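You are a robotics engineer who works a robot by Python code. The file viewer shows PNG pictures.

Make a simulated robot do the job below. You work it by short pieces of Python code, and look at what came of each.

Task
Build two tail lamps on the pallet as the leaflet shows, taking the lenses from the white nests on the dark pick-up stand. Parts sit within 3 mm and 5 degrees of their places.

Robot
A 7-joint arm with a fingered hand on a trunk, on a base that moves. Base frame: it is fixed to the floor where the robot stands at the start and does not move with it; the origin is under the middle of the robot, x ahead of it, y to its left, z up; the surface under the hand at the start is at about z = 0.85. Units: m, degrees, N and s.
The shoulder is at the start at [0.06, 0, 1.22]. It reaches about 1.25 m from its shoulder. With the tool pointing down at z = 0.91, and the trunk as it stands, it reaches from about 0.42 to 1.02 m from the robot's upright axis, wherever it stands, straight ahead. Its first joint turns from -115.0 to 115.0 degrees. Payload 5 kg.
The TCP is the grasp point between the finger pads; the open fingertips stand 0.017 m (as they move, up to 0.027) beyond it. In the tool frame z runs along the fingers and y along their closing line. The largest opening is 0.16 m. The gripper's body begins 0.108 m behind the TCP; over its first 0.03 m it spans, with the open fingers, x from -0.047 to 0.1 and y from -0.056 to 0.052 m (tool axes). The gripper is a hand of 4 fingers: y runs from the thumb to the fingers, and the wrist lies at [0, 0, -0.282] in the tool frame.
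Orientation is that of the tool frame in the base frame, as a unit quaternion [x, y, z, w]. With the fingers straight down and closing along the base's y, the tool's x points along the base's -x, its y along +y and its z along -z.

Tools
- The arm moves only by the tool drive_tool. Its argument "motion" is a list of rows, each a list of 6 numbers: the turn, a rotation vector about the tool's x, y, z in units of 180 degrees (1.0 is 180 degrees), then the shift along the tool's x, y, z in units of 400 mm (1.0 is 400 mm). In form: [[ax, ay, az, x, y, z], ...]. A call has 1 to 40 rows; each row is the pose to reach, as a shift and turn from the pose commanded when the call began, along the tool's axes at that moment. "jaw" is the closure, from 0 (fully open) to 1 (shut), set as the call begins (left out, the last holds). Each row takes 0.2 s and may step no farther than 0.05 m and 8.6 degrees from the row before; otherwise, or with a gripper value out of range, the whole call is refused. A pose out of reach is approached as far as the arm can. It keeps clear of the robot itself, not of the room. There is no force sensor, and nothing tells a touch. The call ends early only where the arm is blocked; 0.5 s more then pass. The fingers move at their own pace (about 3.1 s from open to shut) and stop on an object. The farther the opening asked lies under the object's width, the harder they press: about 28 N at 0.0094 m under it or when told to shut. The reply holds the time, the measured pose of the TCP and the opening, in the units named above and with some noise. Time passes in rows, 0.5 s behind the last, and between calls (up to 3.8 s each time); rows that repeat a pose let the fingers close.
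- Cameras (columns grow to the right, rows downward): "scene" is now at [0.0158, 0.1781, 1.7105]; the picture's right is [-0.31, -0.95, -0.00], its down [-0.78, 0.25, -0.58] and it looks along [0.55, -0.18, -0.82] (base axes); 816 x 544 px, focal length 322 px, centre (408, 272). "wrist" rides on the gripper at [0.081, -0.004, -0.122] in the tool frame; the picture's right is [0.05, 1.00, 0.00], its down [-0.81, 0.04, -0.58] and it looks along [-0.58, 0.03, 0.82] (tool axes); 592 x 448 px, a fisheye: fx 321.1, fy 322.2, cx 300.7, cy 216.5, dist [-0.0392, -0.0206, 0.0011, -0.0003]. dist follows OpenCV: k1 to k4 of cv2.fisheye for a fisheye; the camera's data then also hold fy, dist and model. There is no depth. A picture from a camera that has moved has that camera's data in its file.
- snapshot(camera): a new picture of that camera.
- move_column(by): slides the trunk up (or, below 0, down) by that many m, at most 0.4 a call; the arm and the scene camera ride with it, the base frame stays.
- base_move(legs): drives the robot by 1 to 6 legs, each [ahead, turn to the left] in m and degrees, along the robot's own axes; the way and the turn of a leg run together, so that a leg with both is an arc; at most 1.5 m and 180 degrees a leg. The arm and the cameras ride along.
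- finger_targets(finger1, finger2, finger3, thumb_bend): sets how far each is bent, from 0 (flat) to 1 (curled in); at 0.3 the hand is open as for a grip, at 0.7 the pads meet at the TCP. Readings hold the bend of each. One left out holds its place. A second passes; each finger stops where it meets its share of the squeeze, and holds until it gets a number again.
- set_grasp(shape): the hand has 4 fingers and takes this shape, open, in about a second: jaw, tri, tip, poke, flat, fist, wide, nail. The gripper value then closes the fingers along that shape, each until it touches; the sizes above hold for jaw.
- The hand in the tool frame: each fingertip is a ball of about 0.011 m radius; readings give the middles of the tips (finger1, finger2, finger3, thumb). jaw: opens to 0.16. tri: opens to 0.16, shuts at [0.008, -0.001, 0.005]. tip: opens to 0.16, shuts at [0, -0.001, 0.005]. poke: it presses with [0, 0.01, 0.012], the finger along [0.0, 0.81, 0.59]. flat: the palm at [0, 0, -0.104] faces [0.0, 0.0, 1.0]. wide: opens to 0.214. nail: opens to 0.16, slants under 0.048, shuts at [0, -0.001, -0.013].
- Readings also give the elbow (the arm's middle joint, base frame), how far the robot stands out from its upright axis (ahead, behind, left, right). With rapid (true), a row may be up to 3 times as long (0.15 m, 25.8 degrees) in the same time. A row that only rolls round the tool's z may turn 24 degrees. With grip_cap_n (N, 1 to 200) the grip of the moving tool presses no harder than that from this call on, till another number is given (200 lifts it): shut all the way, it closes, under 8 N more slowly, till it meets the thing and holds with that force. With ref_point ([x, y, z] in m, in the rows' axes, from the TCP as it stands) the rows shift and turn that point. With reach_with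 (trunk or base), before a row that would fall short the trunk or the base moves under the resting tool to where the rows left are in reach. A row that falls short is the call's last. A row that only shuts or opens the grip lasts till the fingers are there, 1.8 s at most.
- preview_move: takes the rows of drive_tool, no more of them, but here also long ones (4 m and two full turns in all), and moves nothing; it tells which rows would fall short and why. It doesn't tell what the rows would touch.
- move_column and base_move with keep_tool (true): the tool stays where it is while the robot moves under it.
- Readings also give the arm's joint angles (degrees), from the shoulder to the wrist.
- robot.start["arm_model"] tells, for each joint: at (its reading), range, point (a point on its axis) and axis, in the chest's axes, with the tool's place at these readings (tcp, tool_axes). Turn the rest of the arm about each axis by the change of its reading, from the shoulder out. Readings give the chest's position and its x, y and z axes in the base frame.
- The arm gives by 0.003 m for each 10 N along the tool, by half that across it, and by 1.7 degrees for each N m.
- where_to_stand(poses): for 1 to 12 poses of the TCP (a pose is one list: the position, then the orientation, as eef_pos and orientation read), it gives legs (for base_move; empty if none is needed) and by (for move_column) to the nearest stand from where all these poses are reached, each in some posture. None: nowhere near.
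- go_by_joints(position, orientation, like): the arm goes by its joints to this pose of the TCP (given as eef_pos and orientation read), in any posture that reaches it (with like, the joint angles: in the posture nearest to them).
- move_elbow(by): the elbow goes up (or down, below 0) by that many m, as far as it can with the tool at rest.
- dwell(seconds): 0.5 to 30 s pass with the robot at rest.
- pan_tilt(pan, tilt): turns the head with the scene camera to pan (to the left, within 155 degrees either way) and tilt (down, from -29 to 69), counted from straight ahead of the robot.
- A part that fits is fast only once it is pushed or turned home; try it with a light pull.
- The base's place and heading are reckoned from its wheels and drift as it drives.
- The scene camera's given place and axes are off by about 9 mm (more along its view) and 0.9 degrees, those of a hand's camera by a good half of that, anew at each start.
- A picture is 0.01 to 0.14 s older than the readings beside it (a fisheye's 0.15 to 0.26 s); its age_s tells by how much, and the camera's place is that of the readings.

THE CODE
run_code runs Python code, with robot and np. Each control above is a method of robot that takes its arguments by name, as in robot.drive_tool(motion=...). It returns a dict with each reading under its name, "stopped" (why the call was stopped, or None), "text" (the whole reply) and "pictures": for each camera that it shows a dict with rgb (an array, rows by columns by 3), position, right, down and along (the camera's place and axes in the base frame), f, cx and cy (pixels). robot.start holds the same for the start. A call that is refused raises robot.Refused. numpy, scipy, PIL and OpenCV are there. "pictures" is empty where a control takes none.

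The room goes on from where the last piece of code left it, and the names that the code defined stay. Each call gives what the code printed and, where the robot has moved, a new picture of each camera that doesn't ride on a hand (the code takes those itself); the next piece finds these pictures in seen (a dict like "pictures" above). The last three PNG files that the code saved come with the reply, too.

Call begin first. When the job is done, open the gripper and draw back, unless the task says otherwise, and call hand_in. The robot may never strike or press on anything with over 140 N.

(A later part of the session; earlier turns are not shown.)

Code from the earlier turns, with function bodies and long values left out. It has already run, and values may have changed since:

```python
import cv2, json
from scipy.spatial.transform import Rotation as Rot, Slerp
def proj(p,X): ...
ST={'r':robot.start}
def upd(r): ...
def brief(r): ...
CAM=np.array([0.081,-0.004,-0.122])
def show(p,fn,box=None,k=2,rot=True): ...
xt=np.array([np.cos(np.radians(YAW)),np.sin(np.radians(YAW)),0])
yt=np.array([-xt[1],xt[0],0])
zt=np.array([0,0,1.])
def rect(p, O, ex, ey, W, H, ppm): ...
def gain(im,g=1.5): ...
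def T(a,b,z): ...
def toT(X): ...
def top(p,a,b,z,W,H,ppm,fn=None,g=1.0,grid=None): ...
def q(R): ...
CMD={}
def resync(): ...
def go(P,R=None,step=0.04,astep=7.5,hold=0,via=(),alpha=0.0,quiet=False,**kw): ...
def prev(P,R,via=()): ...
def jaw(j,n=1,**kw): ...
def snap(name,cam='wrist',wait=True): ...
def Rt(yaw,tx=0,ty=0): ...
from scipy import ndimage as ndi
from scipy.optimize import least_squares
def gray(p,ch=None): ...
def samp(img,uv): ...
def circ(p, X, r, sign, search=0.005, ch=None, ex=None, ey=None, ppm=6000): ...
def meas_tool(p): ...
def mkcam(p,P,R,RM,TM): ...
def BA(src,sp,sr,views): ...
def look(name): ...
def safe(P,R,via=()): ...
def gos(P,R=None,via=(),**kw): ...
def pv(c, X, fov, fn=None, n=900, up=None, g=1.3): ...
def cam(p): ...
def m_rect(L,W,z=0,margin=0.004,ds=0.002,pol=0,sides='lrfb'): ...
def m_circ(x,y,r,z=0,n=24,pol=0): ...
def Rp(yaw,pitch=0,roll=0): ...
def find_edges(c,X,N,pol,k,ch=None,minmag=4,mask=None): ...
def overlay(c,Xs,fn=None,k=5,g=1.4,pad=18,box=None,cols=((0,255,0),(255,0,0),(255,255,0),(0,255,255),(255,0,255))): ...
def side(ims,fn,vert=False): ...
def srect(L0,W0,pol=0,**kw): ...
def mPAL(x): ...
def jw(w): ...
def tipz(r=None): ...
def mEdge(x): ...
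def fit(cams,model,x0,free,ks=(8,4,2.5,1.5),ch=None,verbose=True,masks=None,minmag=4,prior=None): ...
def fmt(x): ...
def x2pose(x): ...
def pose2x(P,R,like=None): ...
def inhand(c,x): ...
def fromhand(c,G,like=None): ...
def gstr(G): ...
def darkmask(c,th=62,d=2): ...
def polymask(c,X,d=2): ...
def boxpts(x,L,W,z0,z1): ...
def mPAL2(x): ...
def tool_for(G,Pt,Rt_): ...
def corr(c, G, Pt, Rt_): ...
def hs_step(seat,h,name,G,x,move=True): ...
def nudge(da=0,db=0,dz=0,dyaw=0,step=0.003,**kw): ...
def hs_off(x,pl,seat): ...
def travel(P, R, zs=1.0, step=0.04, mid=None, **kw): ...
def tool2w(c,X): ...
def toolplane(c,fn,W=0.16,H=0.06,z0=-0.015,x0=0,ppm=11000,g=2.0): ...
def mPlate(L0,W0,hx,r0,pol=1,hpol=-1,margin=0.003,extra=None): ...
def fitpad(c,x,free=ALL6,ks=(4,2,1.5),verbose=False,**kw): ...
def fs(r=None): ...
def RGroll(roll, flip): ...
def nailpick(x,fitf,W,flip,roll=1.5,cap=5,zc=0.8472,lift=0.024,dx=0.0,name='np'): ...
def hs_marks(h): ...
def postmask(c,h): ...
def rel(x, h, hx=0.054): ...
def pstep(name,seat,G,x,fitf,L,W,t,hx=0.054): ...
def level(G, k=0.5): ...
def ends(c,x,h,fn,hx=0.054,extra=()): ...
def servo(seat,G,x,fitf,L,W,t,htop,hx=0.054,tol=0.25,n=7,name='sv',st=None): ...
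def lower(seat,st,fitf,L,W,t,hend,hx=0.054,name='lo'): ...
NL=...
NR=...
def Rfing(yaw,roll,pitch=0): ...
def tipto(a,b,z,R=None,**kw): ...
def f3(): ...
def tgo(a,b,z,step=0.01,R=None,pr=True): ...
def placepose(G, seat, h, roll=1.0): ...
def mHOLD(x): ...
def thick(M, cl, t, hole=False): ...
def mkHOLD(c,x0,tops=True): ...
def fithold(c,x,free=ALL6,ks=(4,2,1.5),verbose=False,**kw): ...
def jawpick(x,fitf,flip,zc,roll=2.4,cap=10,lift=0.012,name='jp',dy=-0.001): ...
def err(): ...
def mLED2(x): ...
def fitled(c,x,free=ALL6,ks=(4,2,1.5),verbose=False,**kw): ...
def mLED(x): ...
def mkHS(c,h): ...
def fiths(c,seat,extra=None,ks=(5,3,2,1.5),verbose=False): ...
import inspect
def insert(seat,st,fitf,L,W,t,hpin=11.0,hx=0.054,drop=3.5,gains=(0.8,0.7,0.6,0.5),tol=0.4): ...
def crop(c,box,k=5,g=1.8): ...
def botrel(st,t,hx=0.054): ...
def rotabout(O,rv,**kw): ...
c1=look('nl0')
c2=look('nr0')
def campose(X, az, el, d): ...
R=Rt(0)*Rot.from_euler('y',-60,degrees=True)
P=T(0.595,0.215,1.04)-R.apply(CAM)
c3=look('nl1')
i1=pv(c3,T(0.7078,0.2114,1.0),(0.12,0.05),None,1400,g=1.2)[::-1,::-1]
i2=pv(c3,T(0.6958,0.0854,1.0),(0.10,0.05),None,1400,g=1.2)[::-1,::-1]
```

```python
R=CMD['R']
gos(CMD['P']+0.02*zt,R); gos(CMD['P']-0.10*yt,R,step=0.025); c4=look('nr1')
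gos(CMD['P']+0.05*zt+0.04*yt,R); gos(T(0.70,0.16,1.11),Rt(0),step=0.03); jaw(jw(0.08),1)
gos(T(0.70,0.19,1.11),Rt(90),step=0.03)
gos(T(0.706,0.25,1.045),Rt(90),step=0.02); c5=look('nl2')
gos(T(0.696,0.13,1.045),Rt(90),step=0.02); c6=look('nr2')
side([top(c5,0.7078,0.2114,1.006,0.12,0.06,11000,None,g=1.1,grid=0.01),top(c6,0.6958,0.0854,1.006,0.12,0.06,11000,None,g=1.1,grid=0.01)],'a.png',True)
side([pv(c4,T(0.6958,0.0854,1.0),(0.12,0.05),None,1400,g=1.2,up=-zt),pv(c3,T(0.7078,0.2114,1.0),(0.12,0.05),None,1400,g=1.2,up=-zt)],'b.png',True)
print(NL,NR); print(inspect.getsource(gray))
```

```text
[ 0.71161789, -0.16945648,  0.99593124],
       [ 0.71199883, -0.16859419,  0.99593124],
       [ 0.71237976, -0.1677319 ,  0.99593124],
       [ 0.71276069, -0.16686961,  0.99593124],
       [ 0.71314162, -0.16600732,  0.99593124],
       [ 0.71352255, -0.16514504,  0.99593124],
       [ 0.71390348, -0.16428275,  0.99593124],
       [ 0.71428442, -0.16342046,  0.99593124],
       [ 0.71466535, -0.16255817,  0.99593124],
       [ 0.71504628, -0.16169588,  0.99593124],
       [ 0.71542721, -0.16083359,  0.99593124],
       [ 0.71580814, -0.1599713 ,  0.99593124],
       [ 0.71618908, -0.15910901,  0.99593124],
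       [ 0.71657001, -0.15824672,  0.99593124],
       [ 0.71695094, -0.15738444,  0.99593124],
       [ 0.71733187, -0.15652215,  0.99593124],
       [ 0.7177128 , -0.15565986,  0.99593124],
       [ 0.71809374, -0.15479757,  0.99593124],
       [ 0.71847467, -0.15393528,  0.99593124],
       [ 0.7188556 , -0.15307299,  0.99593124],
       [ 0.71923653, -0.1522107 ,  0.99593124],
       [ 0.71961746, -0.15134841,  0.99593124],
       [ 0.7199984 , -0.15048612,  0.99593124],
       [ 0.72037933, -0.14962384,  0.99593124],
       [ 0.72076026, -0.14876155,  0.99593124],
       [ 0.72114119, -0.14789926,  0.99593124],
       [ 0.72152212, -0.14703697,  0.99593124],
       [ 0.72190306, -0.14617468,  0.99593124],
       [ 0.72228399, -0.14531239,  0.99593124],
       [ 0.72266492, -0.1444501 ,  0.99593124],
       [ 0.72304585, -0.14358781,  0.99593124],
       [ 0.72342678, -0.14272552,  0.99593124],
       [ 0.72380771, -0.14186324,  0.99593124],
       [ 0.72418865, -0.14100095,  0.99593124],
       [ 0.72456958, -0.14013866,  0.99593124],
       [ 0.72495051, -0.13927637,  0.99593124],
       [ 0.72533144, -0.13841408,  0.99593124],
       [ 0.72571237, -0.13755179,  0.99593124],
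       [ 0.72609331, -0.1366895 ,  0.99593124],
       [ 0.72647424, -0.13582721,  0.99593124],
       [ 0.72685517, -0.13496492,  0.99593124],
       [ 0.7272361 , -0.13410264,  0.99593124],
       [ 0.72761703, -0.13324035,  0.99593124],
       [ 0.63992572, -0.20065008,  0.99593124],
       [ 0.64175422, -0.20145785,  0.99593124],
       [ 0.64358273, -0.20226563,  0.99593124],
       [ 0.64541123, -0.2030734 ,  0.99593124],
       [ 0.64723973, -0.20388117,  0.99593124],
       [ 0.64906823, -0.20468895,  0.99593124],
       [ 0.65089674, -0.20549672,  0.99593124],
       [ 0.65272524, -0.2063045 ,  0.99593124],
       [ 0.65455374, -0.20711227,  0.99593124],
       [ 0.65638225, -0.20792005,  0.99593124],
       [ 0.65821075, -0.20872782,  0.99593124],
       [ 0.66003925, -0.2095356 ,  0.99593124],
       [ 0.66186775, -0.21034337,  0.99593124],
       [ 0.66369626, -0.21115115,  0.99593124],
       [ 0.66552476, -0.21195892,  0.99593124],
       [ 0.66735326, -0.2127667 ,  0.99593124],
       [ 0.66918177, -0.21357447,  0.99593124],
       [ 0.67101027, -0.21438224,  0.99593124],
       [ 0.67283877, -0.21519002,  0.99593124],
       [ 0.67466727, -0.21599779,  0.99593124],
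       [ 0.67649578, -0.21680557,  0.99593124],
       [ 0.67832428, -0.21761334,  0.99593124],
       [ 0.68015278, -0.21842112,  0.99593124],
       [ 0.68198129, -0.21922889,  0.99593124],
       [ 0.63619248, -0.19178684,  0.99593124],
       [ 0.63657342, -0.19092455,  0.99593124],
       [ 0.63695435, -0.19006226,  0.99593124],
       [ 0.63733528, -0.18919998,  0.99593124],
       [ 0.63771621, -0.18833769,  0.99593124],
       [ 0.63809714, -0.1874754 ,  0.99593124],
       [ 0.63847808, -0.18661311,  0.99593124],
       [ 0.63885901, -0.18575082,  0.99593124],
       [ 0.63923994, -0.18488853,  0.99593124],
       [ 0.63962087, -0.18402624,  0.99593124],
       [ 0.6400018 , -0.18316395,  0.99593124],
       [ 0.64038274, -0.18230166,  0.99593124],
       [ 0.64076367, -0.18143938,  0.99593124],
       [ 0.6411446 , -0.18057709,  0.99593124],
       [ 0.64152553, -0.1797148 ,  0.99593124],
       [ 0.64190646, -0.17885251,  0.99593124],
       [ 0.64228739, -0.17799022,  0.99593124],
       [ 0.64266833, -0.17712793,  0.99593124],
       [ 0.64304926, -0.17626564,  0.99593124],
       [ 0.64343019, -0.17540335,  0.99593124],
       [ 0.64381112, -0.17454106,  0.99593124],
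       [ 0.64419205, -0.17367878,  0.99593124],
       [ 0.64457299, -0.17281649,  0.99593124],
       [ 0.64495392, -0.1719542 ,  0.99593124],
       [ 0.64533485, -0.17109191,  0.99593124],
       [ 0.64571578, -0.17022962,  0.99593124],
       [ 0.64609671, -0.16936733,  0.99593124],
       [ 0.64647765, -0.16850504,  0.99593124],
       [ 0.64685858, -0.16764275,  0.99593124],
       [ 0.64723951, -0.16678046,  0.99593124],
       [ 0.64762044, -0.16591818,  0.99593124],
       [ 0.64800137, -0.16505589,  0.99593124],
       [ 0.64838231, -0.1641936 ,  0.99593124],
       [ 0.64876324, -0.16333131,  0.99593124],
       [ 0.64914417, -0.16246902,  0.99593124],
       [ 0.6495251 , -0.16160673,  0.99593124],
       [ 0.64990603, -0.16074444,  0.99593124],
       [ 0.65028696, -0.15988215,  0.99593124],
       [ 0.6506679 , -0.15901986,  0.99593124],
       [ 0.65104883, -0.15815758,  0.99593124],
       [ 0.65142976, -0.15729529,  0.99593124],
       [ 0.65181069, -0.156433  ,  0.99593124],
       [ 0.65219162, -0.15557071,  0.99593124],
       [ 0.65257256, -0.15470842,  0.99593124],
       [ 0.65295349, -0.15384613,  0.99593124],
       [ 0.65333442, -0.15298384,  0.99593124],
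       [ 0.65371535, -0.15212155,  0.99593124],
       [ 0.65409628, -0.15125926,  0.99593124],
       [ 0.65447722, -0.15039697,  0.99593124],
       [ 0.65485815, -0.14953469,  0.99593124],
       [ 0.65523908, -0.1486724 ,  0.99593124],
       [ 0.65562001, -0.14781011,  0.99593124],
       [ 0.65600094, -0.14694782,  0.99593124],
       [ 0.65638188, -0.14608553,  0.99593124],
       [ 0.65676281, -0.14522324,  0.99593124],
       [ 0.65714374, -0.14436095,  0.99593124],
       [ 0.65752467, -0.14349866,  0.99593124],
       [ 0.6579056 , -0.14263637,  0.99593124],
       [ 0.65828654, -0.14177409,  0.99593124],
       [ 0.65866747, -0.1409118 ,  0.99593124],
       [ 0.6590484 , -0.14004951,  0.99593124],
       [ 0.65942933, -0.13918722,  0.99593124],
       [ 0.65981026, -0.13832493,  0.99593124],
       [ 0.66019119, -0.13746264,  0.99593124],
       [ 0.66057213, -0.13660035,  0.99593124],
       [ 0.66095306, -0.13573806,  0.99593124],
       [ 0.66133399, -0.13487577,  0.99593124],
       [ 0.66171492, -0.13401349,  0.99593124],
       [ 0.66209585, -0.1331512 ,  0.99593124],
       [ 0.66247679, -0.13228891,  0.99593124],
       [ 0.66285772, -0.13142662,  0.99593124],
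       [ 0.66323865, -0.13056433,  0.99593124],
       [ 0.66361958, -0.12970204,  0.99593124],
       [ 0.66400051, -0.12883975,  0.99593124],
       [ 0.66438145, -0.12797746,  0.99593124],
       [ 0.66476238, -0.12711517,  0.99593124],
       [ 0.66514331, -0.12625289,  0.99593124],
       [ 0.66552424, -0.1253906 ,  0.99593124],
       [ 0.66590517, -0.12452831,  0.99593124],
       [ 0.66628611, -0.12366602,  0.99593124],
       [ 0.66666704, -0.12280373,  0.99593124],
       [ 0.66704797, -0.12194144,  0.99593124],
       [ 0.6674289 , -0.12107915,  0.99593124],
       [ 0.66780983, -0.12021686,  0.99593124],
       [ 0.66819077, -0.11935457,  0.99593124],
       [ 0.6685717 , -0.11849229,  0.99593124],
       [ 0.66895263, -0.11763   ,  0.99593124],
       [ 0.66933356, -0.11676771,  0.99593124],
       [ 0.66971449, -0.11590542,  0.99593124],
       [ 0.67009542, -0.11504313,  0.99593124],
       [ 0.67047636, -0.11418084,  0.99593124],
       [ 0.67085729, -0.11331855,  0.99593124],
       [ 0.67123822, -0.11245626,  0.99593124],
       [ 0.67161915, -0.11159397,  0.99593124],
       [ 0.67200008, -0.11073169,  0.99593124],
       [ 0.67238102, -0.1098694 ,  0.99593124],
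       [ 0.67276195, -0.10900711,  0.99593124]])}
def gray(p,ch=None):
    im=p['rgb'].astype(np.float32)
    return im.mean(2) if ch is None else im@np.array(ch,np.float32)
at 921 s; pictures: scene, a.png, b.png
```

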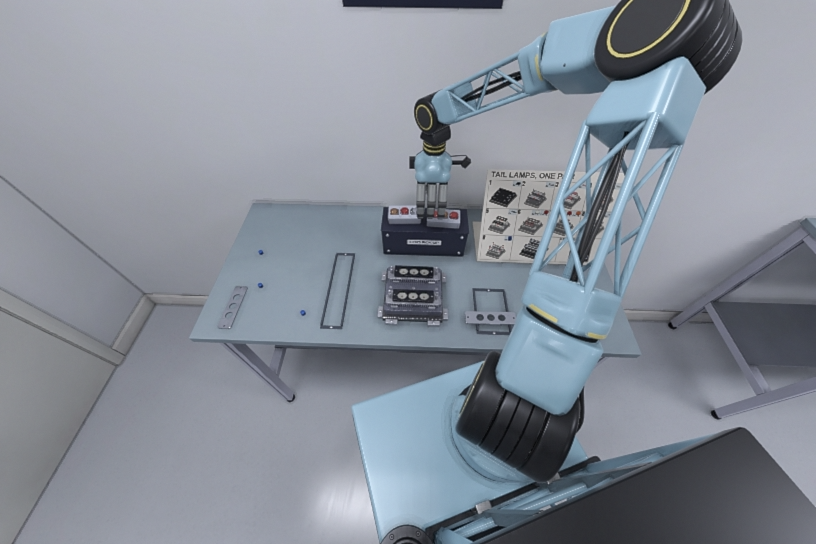

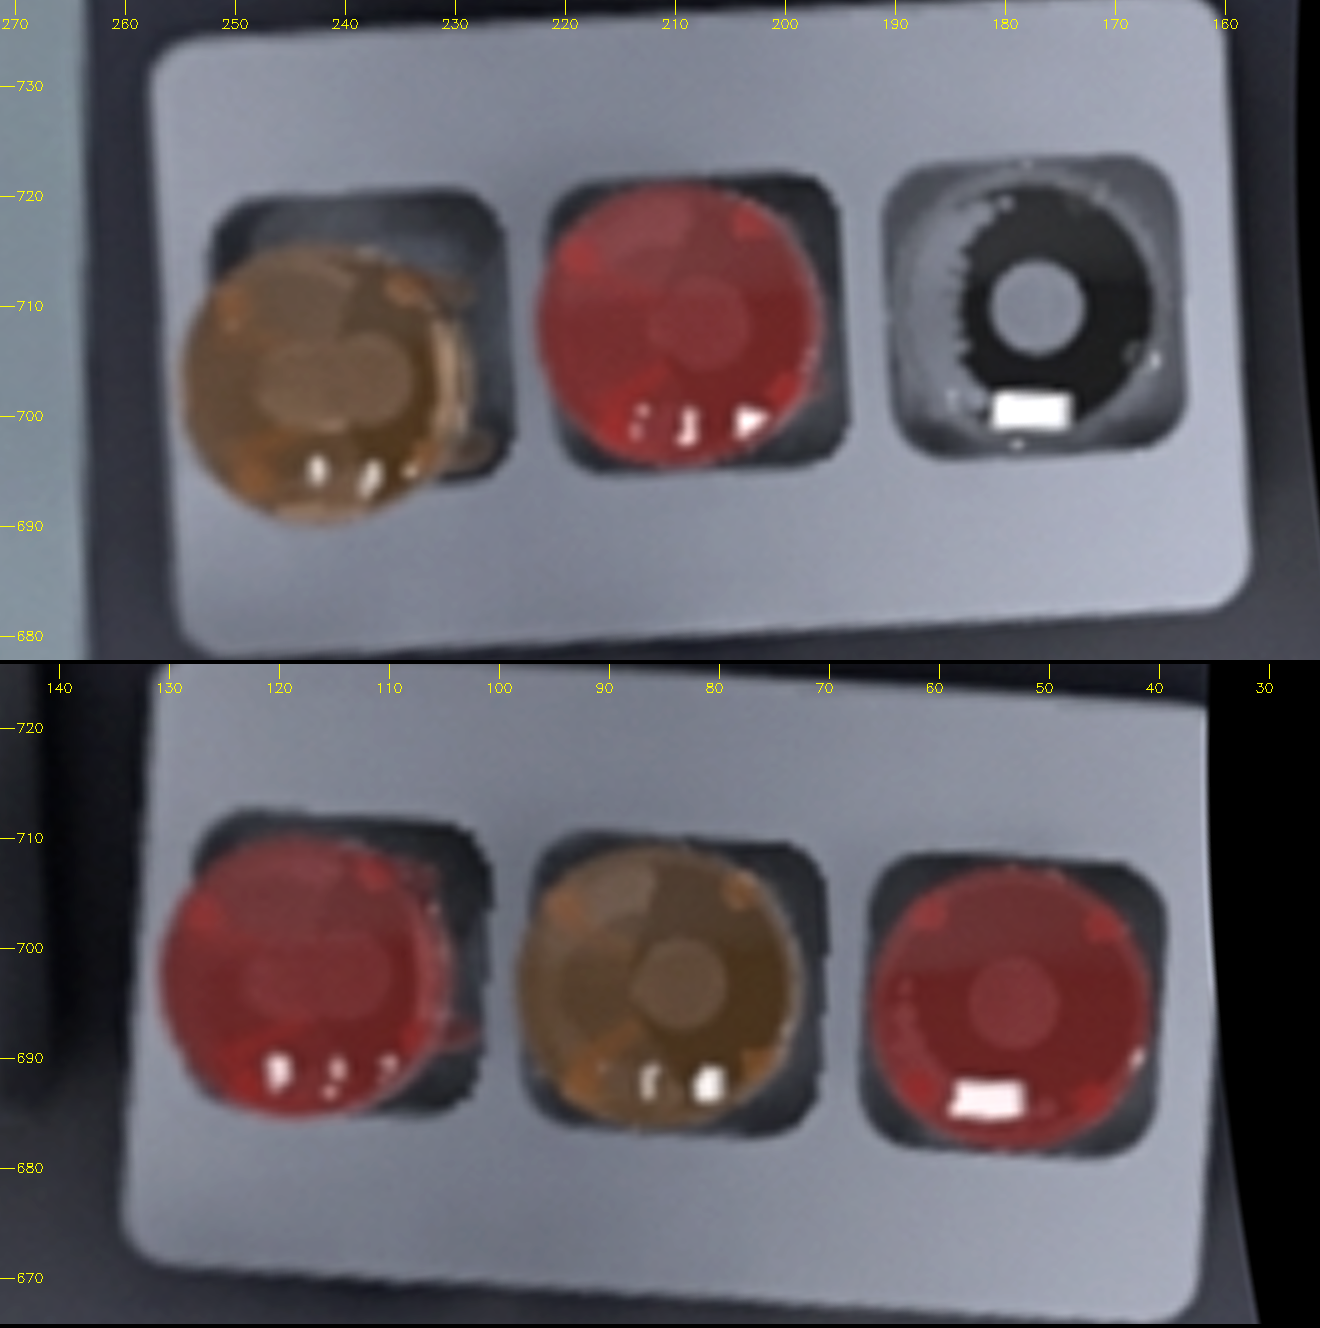

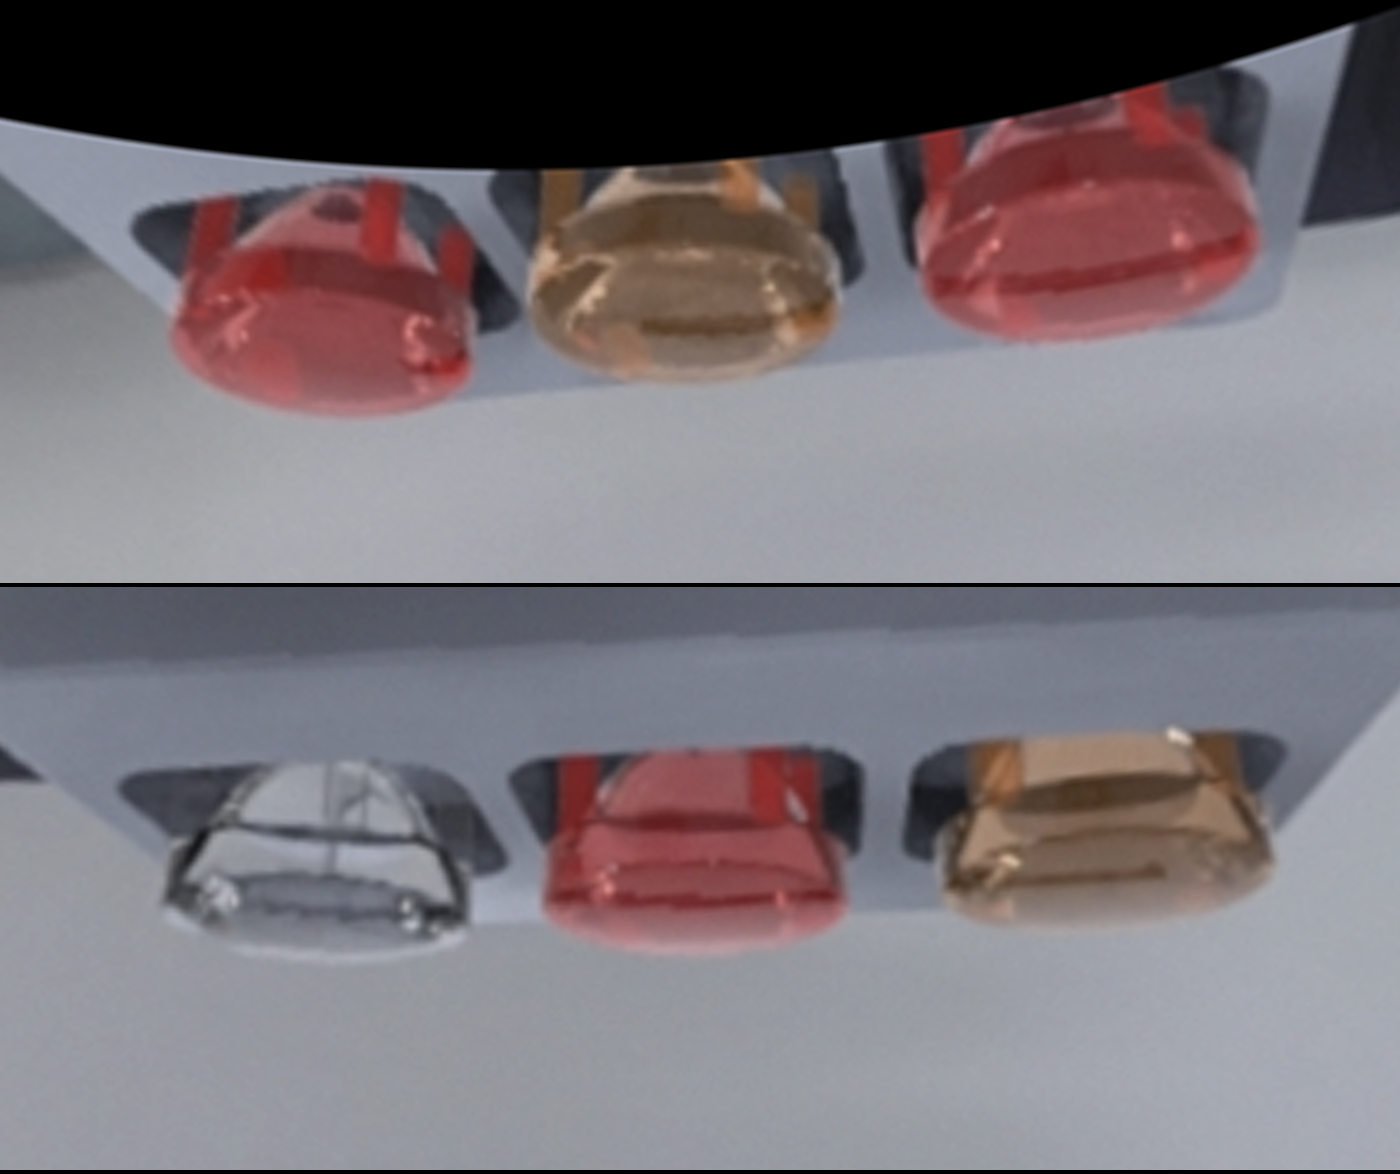

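```python
CHR=(1,-0.5,-0.5); CHA=(1,0,-1)
def mkLENS(c,x0,n=72):
    P,R=x2pose(x0); cl=R.inv().apply(c['position']-P)
    C=m_circ(0,0,1,0,n,1); near=((cl[None,:2]-C[:,:2]*0.0125)*C[:,3:5]).sum(1)/cl[2]>0.09
    def f(x):
        M=C.copy(); M[:,:2]*=np.where(near,x['R2'],x['R'])[:,None]; M[near,2]=-x['t']; return M
    return f
def fitmulti(cs,mk,x0,free,ch,ks=(6,3,2,1.5),minmag=2,prior=None):
    x=dict(pitch=0.,roll=0.,bias=0.); x.update(x0)
    sc={k:(1.0 if k in('yaw','pitch','roll','bias') else 1e-3) for k in free}; ms=[mk(c,x) for c in cs]
    def world(m,x):
        M=m(x); R=Rp(x['yaw'],x['pitch'],x['roll']); return T(x['a'],x['b'],x['z'])+R.apply(M[:,:3]),R.apply(M[:,3:6]),M[:,6]
    for k in ks:
        D=[find_edges(c,*world(m,x),k,ch,minmag) for c,m in zip(cs,ms)]
        def f(v):
            y=dict(x); y.update({kk:x[kk]+vv*sc[kk] for kk,vv in zip(free,v)})
            r=[((proj(c,world(m,y)[0][d[2]])-d[0][d[2]])*d[1][d[2]]).sum(1) for c,m,d in zip(cs,ms,D)]
            if prior: r.append(np.array([(y[kk]-mm)/sd*0.3 for kk,(mm,sd) in prior.items()]))
            return np.concatenate(r)
        s=least_squares(f,np.zeros(len(free)),loss='cauchy',f_scale=max(0.3,k/8)); x.update({kk:x[kk]+vv*sc[kk] for kk,vv in zip(free,s.x)})
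    r=s.fun; x['_n']=int((np.abs(r)<0.6).sum()); x['_N']=len(r); x['_rms']=float(np.sqrt(np.mean(r[np.abs(r)<0.6]**2))); x['_Xs']=[world(m,x)[0] for m in ms]; x['_X']=x['_Xs'][0]
    return x
LZ=dict(R=0.0125,R2=0.0125,t=0.004,z=1.006,yaw=0)
LN_={'LA':(0.7035,0.2425,CHA,'L'),'LR':(0.7085,0.210,CHR,'L'),'RR1':(0.6975,0.1185,CHR,'R'),'RA':(0.6965,0.086,CHA,'R'),'RR2':(0.695,0.0535,CHR,'R')}
LX={}; ims=[]
for k,(a,b,ch,n) in LN_.items():
    cs=[c1,c5] if n=='L' else [c2,c6]
    x=fitmulti(cs,mkLENS,dict(LZ,a=a,b=b),['a','b','z','R','t','R2'],ch); LX[k]=x; print(k,fmt(x))
    ims.append(side([overlay(c,[X],None,k=5,g=1.2,pad=10) for c,X in zip(cs,x['_Xs'])],None,True))
side(ims,'a.png')
for n,N_,cs in (('NL',NL,[c1,c5]),('NR',NR,[c2,c6])):
    print(n,fmt(N_)); 
```

```text
LA pitch=0.00 roll=0.00 bias=0.00 R=12.98 R2=12.56 t=3.98 z=1003.07 yaw=0.00 a=702.88 b=243.90 | inl 124/140 rms 0.26
LR pitch=0.00 roll=0.00 bias=0.00 R=13.10 R2=12.93 t=2.08 z=1002.69 yaw=0.00 a=708.26 b=210.83 | inl 122/139 rms 0.27
RR1 pitch=0.00 roll=0.00 bias=0.00 R=13.03 R2=13.00 t=2.84 z=1002.57 yaw=0.00 a=697.19 b=119.49 | inl 78/132 rms 0.25
RA pitch=0.00 roll=0.00 bias=0.00 R=13.31 R2=12.10 t=7.52 z=1000.87 yaw=0.00 a=696.28 b=86.71 | inl 96/135 rms 0.25
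RR2 pitch=0.00 roll=0.00 bias=0.00 R=13.20 R2=11.53 t=8.03 z=1001.48 yaw=0.00 a=694.32 b=53.63 | inl 92/133 rms 0.21
NL pitch=0.00 roll=0.00 bias=0.00 a=707.81 b=211.44 z=993.48 yaw=2.81 L=60.40 W=104.84 | inl 615/968 rms 0.23
NR pitch=0.00 roll=0.00 bias=0.00 a=695.78 b=85.37 z=995.93 yaw=-3.43 L=59.97 W=103.70 | inl 843/968 rms 0.23
at 921 s; pictures: a.png
```

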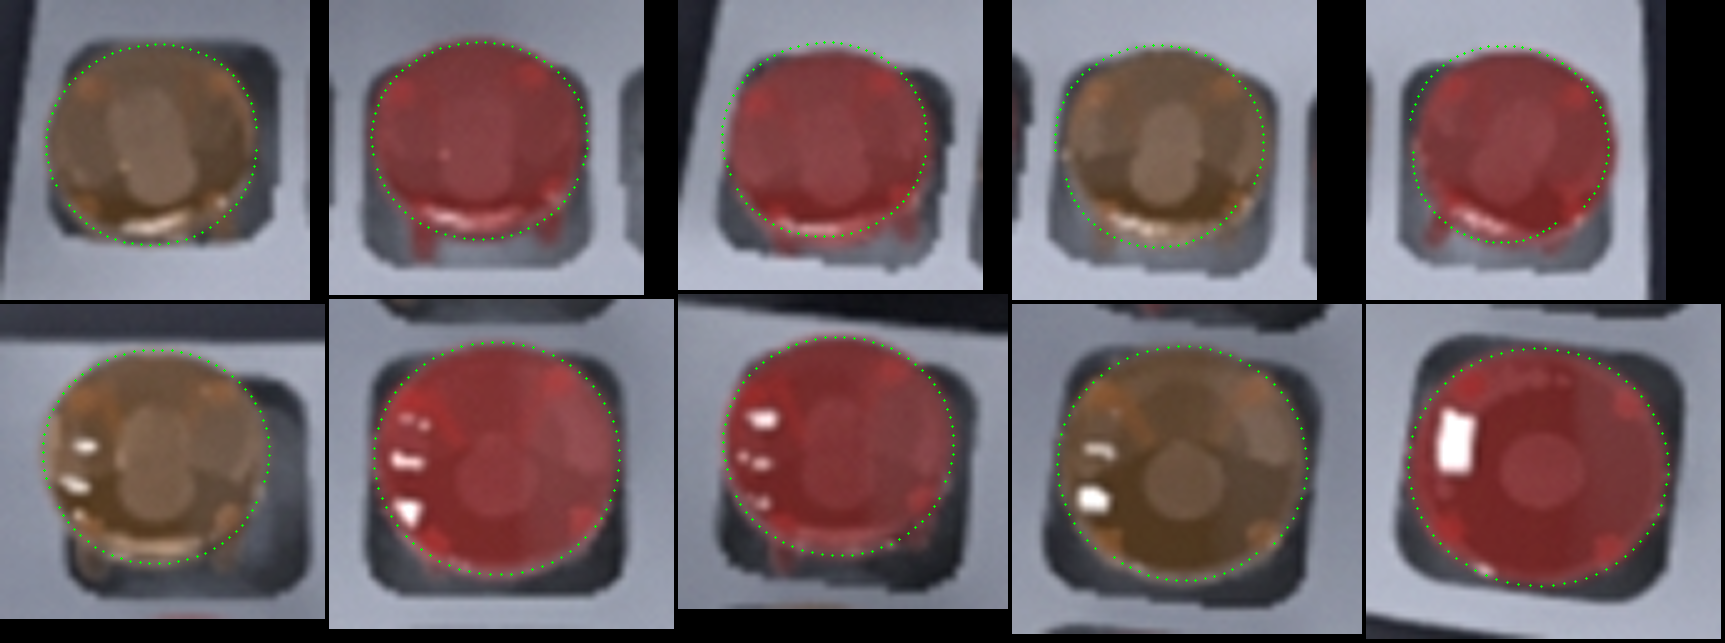

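```python
mNest=srect(0.060,0.104,pol=1,margin=0.007)
for n,N_,cs in (('NL',NL,[c1,c5]),('NR',NR,[c2,c6])):
    x0={k:v for k,v in N_.items() if k[0]!='_'}; x0['z']=0.994
    x=fit(cs,mNest,x0,['a','b','z','yaw','L','W'],ks=(5,3,2,1.5)); globals()[n+'2']=x
x=fitmulti([c1,c5,c3],mkLENS,dict(LX['LR']),['a','b','z','R'],CHR); print(fmt(x))
x=fitmulti([c1,c5,c3],mkLENS,dict(LX['LA']),['a','b','z','R'],CHA); print(fmt(x))
# vertical plane through the lens row, seen from the low view
O=T(0.7083,0.2108,0.998); im=gain(rect(c3,O,-yt,-zt,0.11,0.036,13000),1.2).copy()
for z in range(982,1016,2):
    y=int((0.998+0.018-z/1000)*13000); cv2.line(im,(0,y),(25,y),(255,255,0),1); cv2.putText(im,str(z),(28,y+4),0,0.45,(255,255,0),1)
    for xx in range(0,1430,40): cv2.circle(im,(xx,y),1,(255,255,0),-1)
P,R=x2pose(NL2); pk=np.vstack([m_rect(0.028,0.028,0,0.004,0.002)[:,:3]+[0,s*0.032,0] for s in(-1,0,1)])
side([im,overlay(c3,[NL2['_X'],P+R.apply(pk),x['_Xs'][2]],None,k=4,g=1.2)],'a.png',True);
```

```text
pitch=0.00 roll=0.00 bias=0.00 a=708.28 b=210.64 z=994.89 yaw=2.91 L=60.18 W=104.71 | inl 417/460 rms 0.22
pitch=0.00 roll=0.00 bias=0.00 a=696.24 b=85.52 z=991.55 yaw=-3.42 L=61.53 W=106.73 | inl 412/460 rms 0.14
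pitch=0.00 roll=0.00 bias=0.00 R=13.09 R2=12.93 t=2.08 z=1002.70 yaw=0.00 a=708.26 b=210.84 | inl 165/199 rms 0.28
pitch=0.00 roll=0.00 bias=0.00 R=13.03 R2=12.56 t=3.98 z=1002.76 yaw=0.00 a=702.91 b=243.98 | inl 154/189 rms 0.28
at 921 s; pictures: a.png
```

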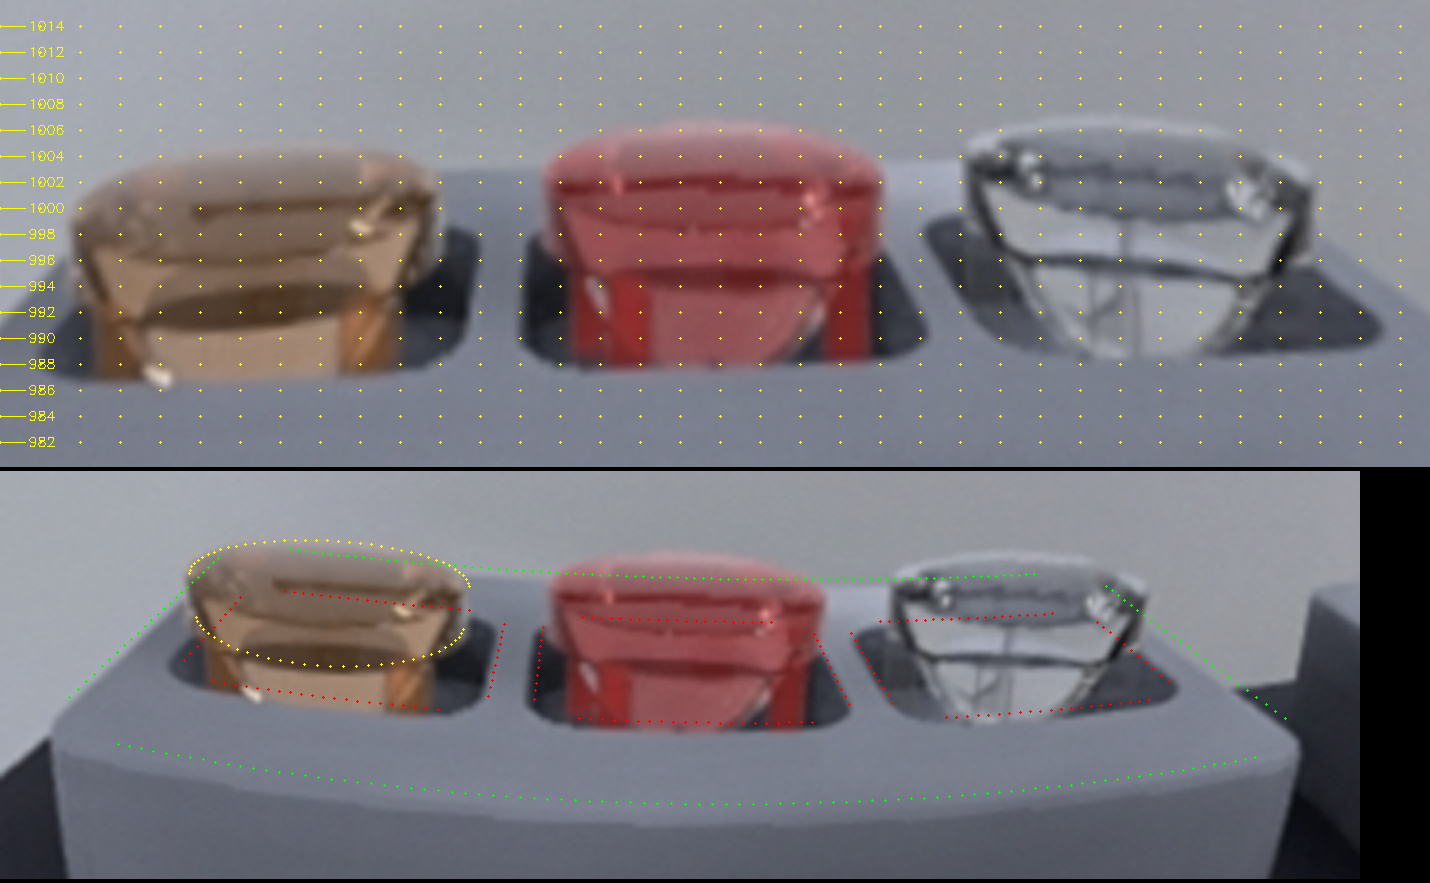

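```python
LZ=dict(R=0.013,R2=0.0129,t=0.0035,z=1.0028,yaw=0)
def lensyaw(c,x,ch,dz=0.003,rr=(0.0100,0.0108,0.0116)):
    th=np.radians(np.arange(0,360,3)); O=T(x['a'],x['b'],x['z']-dz); g=gray(c,ch)
    X=np.array([O+r*(np.cos(th)[:,None]*xt+np.sin(th)[:,None]*yt) for r in rr]); uv=proj(c,X).astype(np.float32)
    s=cv2.remap(g,uv[...,0],uv[...,1],cv2.INTER_CUBIC).mean(0); s=s-ndi.gaussian_filter1d(s,8,mode='wrap')
    f=ndi.gaussian_filter1d(s.reshape(4,30).mean(0),1.2,mode='wrap'); i=int(np.argmax(f)); a,b,d=f[i-1],f[i],f[(i+1)%30]
    return round((i+(a-d)/(2*(a-2*b+d)))*3-45,1),round(float(b),1)
for k,(a,b,ch,n) in LN_.items():
    cs=[c1,c5] if n=='L' else [c2,c6]; out=[]
    for c in cs:
        x=fitmulti([c],mkLENS,dict(LZ,a=a,b=b),['a','b'],ch); out.append((round(x['a']*1e3,1),round(x['b']*1e3,1),lensyaw(c,x,ch)))
    print(k,out)
gos(T(0.70,0.21,1.07),Rt(100),step=0.02)
upd(robot.set_grasp(shape='nail')); jaw(jw(0.033),3,grip_cap_n=1.5); upd(robot.dwell(seconds=1)); fs()
gos(T(0.7083,0.2108,1.02),Rt(101.5),step=0.015)
c=look('l1a'); x=fitmulti([c],mkLENS,dict(LZ,a=0.7083,b=0.2108),['a','b'],CHR); print(fmt(x),lensyaw(c,x,CHR))
overlay(c,[x['_X']],'a.png',k=5,pad=70,g=1.3); brief(ST['r'])
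```

```text
LA [(np.float64(703.2), np.float64(244.1), (np.float32(5.8), 9.7)), (np.float64(702.8), np.float64(243.9), (np.float32(7.1), 10.7))]
LR [(np.float64(708.7), np.float64(211.1), (np.float32(12.0), 9.5)), (np.float64(708.2), np.float64(210.8), (np.float32(11.3), 15.8))]
RR1 [(np.float64(696.0), np.float64(118.7), (np.float32(13.3), 11.2)), (np.float64(697.2), np.float64(119.6), (np.float32(13.6), 11.1))]
RA [(np.float64(695.1), np.float64(85.7), (np.float32(5.6), 10.8)), (np.float64(696.3), np.float64(86.6), (np.float32(5.1), 14.4))]
RR2 [(np.float64(693.2), np.float64(52.9), (np.float32(-2.9), 11.5)), (np.float64(694.4), np.float64(53.6), (np.float32(-3.4), 14.9))]
t 927.5 w 0.0339 [0.03, 0.66, 0.03, 0.52] yz [(121.7, -11.9), (27.1, -11.9), (122.9, -12.1), (-29.9, -13.7)]
pitch=0.00 roll=0.00 bias=0.00 R=13.00 R2=12.90 t=3.50 z=1002.80 yaw=0.00 a=707.34 b=211.71 | inl 50/64 rms 0.25 (np.float32(11.9), 10.2)
t 929.3 pos [0.7383, -0.0482, 1.0185] q [-0.65, 0.76, 0.0, 0.003] w 0.0339 stop None J [40.4, 48.1, 52.7, 100.1, -45.6, 55.6, -140.3]
at 929 s; pictures: scene, a.png
```

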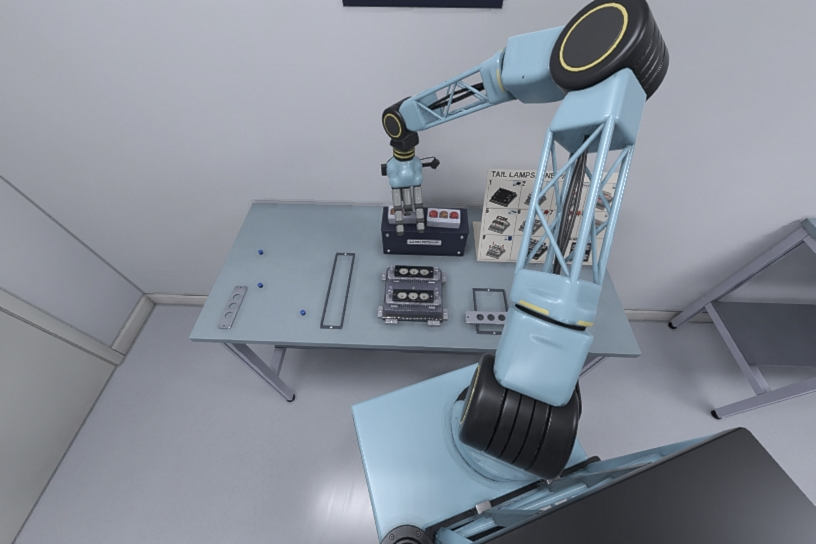

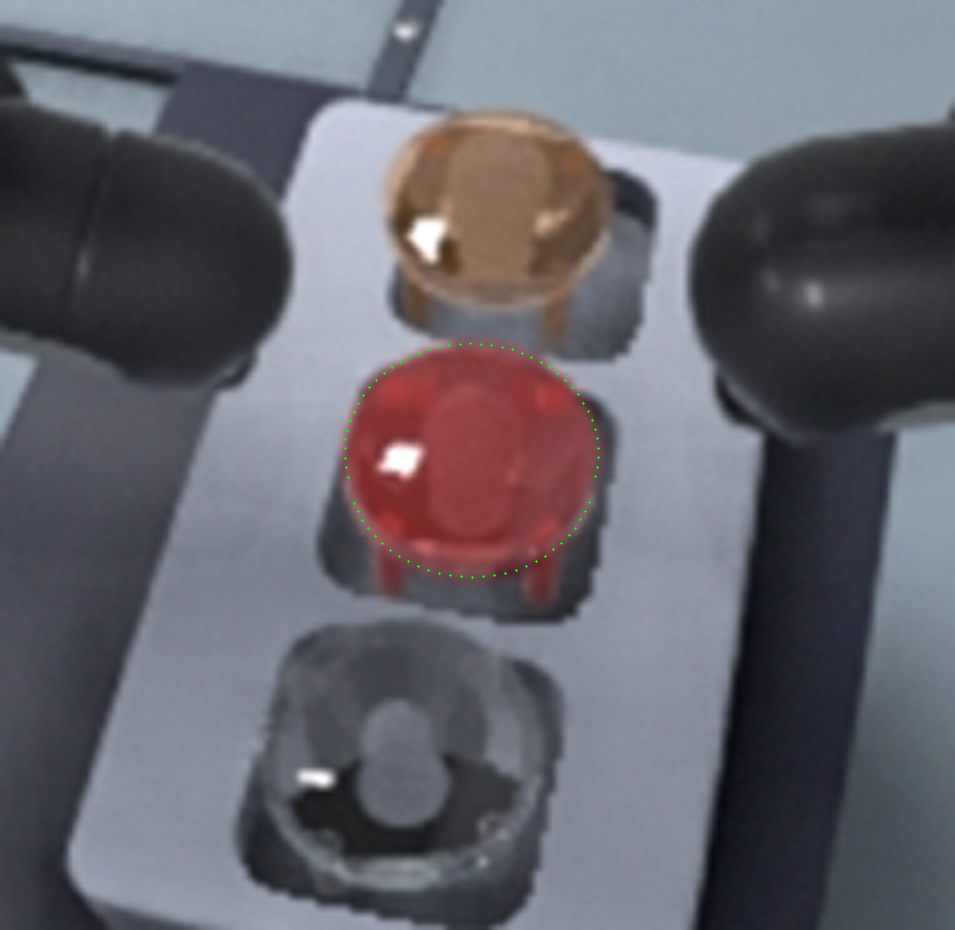

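```python
def mkLENSF(c,x0,n=96):
    # far half and sides of the top edge only
    P,R=x2pose(x0); cl=R.inv().apply(c['position']-P)
    C=m_circ(0,0,1,0,n,1); C=C[((cl[None,:2]-C[:,:2]*0.013)*C[:,3:5]).sum(1)/cl[2]<0.12]
    def f(x):
        M=C.copy(); M[:,:2]*=x['R']; return M
    return f
def legpts(x,H=0.017,r=0.011):
    P,R=x2pose(x); return P+R.apply([[r*np.cos(t),r*np.sin(t),z] for t in np.radians([45,135,225,315]) for z in np.arange(-0.004,-H-1e-9,-0.001)])
def lensat(c,x,ch,free=('a','b')):
    return fitmulti([c],mkLENSF,x,list(free),ch)
x=lensat(c,dict(x,yaw=11.7),CHR); print(fmt(x))
i0=overlay(c,[x['_X'],legpts(x)],None,k=9,pad=10,g=1.3)
def lenspick(x,fitf,zc=0.9912,cap=1.5,roll=1.5,name='lp'):
    R=Rt(90+x['yaw'],-roll); g=np.array([0,-0.0012,0])
    for i,h in enumerate((0.016,0.006)):
        P=T(x['a'],x['b'],0)-R.apply(g); P[2]=zc+h
        if i: P[:2]=(CMD['P']+0.8*(P-c['toolP']))[:2]
        go(P,R,step=0.006); c=look(name); x=fitf(c,x); print('pre',(inhand(c,x)[0]*1000).round(2),x['_n'])
    P=T(x['a'],x['b'],0)-R.apply(g); P=CMD['P']+0.6*(P-c['toolP']); P[2]=zc; go(P,R,step=0.003)
    c=look(name+'d'); x=fitf(c,x); print('down',(inhand(c,x)[0]*1000).round(2),x['_n'],err()); fs()
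    return c,x
c,x=lenspick(x,lambda c,x:lensat(c,x,CHR))
side([i0,overlay(c,[x['_X'],legpts(x)],None,k=6,pad=45,g=1.3)],'a.png');
```

```text
pitch=0.00 roll=0.00 bias=0.00 R=13.00 R2=12.90 t=3.50 z=1002.80 yaw=11.70 a=707.33 b=211.74 | inl 59/60 rms 0.26
pre [ 0.09 -1.13  4.78] 59
pre [-1.04 -0.82 -5.29] 59
down [-0.72 -0.4  -9.19] 56 [ 0.2 -1.   1.5]
t 933.3 w 0.0337 [0.03, 0.66, 0.03, 0.52] yz [(121.7, -11.9), (27.1, -11.9), (122.9, -12.1), (-28.3, -13.9)]
at 933 s; pictures: scene, a.png
```

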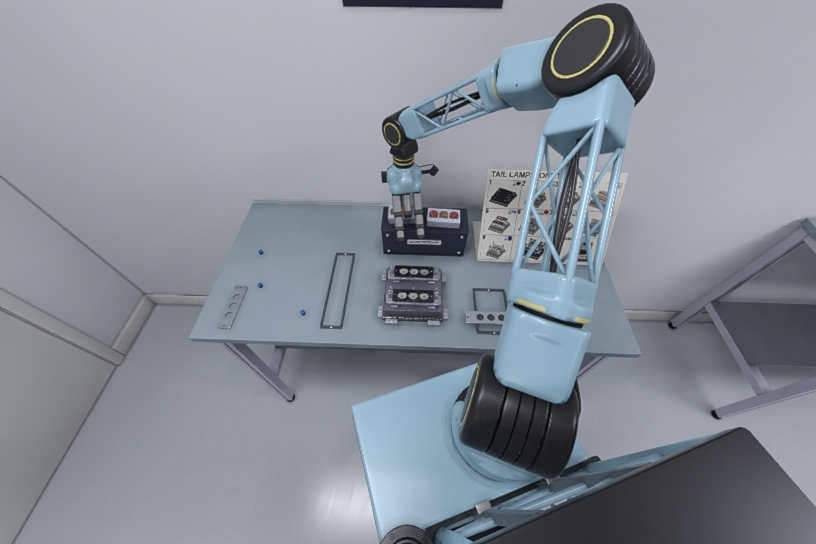

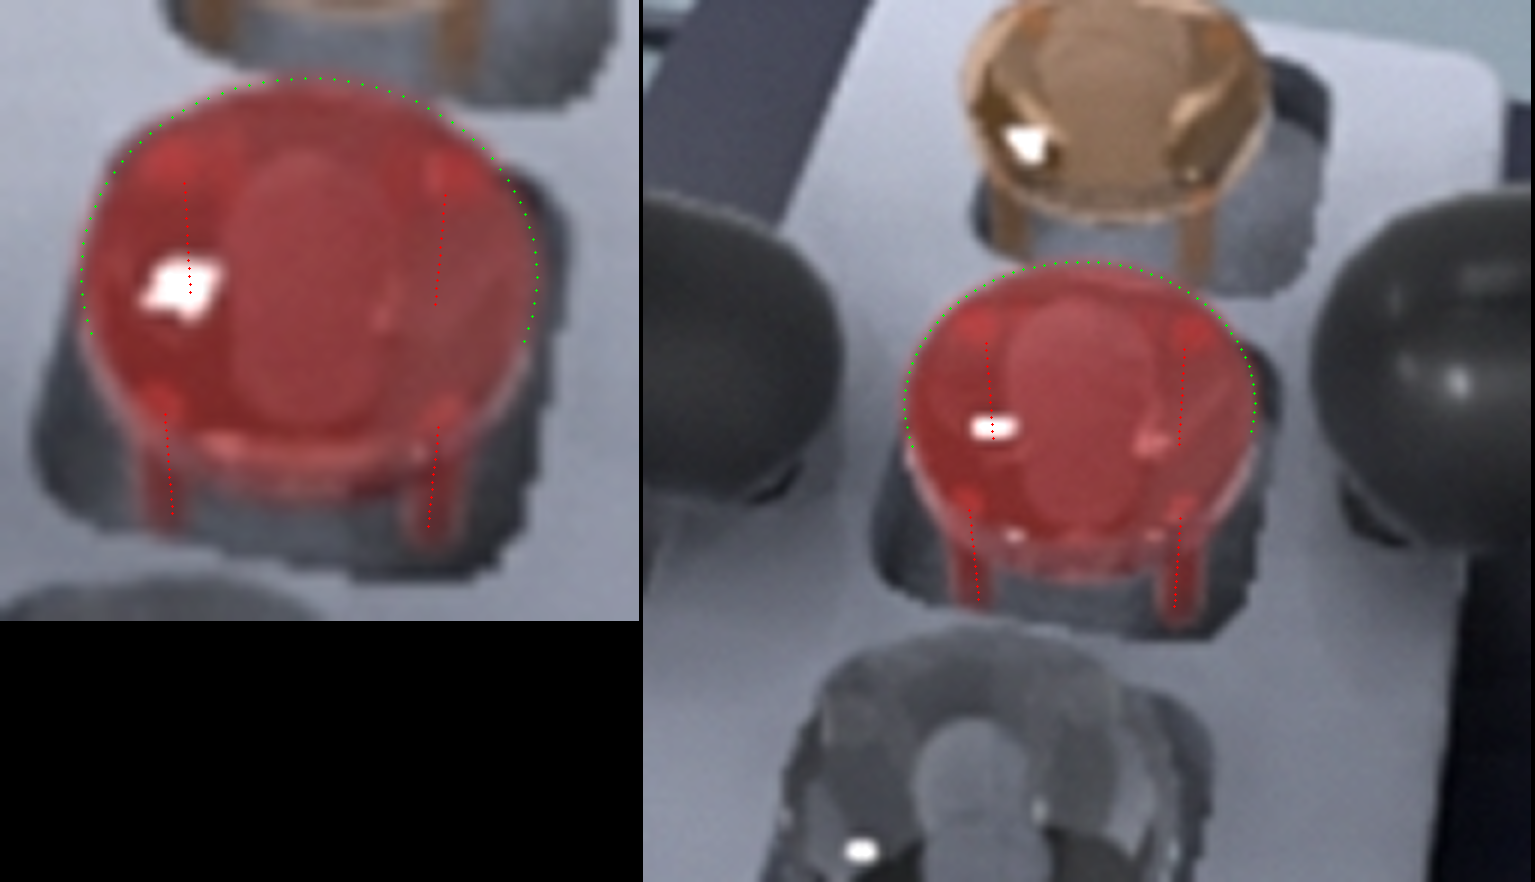

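```python
LBOX=(230,150,380,290)
ims=[crop(c,LBOX,4,1.3)]
jaw(1,3,grip_cap_n=1.5); fs(); c=look('lpg'); fs(); ims.append(crop(c,LBOX,4,1.3))
x=lensat(c,x,CHR); G=inhand(c,x); print(gstr(G),x['_n'])
go(CMD['P']+0.005*zt,step=0.002); c=look('lpl'); fs(); ims.append(crop(c,LBOX,4,1.3))
x=lensat(c,fromhand(c,G,x),CHR); print(gstr(inhand(c,x)),x['_n'])
side(ims,'a.png');
```

```text
t 934.8 w 0.0222 [0.06, 0.71, 0.06, 0.53] yz [(118.4, -9.1), (20.1, -11.4), (120.4, -10.2), (-25.3, -14.7)]
t 935.3 w 0.0222 [0.07, 0.71, 0.09, 0.53] yz [(118.4, -9.1), (20.1, -11.4), (116.6, -10.4), (-25.3, -14.7)]
inhand [-0.68 -1.99 -9.42] ypr [-9.004e+01 -1.400e+00 -7.000e-02] 41
t 936.7 w 0.0214 [0.07, 0.71, 0.09, 0.54] yz [(118.4, -9.1), (20.1, -11.4), (116.6, -10.4), (-25.7, -13.5)]
inhand [-0.1  -1.96 -9.42] ypr [-9.004e+01 -1.400e+00 -7.000e-02] 37
at 937 s; pictures: scene, a.png
```

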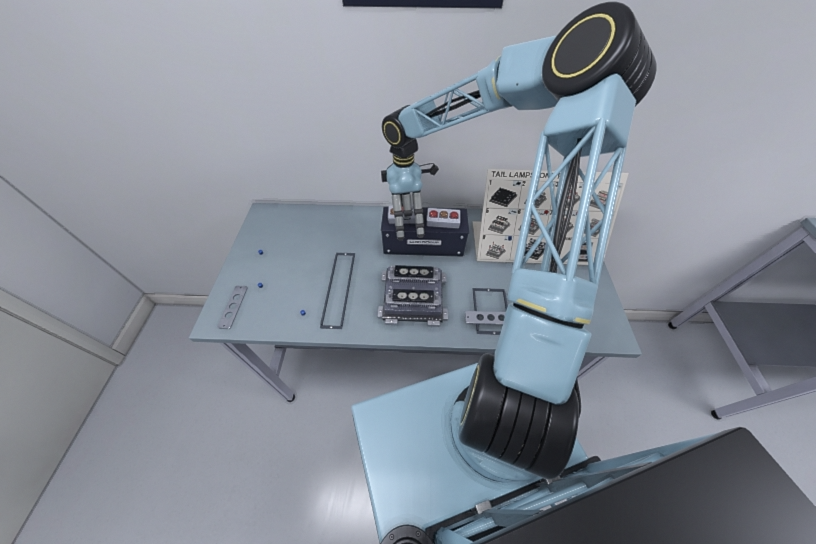

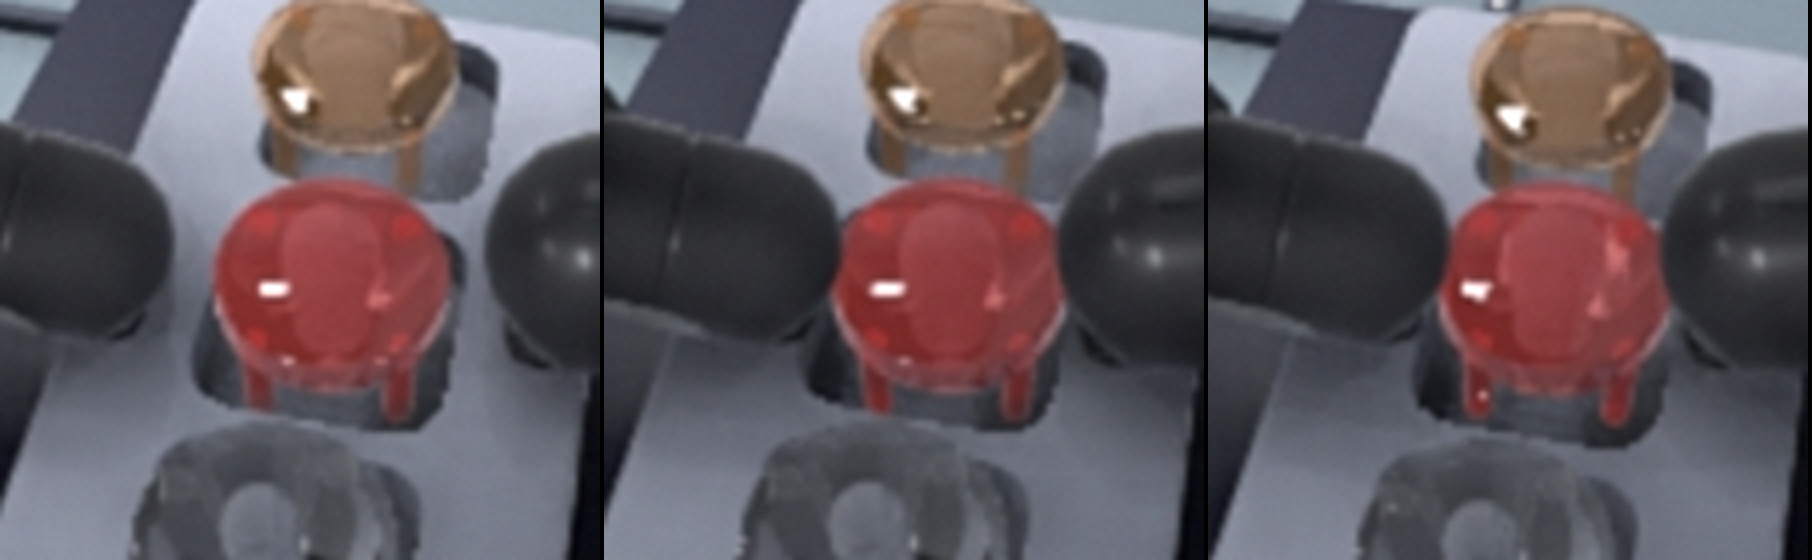

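```python
ims=[crop(c,LBOX,4,1.3)]
for i in range(2):
    upd(robot.dwell(seconds=5)); c=look('lpl'); fs(); ims.append(crop(c,LBOX,4,1.3))
    x=lensat(c,fromhand(c,G,x),CHR); print(gstr(inhand(c,x)),x['_n'])
side(ims,'a.png');
```

```text
t 942.2 w 0.0214 [0.07, 0.71, 0.09, 0.54] yz [(118.4, -9.1), (20.1, -11.4), (116.6, -10.4), (-25.7, -13.5)]
inhand [-0.05 -1.9  -9.41] ypr [-9.004e+01 -1.400e+00 -7.000e-02] 37
t 947.7 w 0.0214 [0.07, 0.71, 0.09, 0.54] yz [(118.4, -9.1), (20.1, -11.4), (116.6, -10.4), (-25.7, -13.5)]
inhand [-0.09 -1.88 -9.41] ypr [-9.004e+01 -1.400e+00 -7.000e-02] 36
at 948 s; pictures: scene, a.png
```

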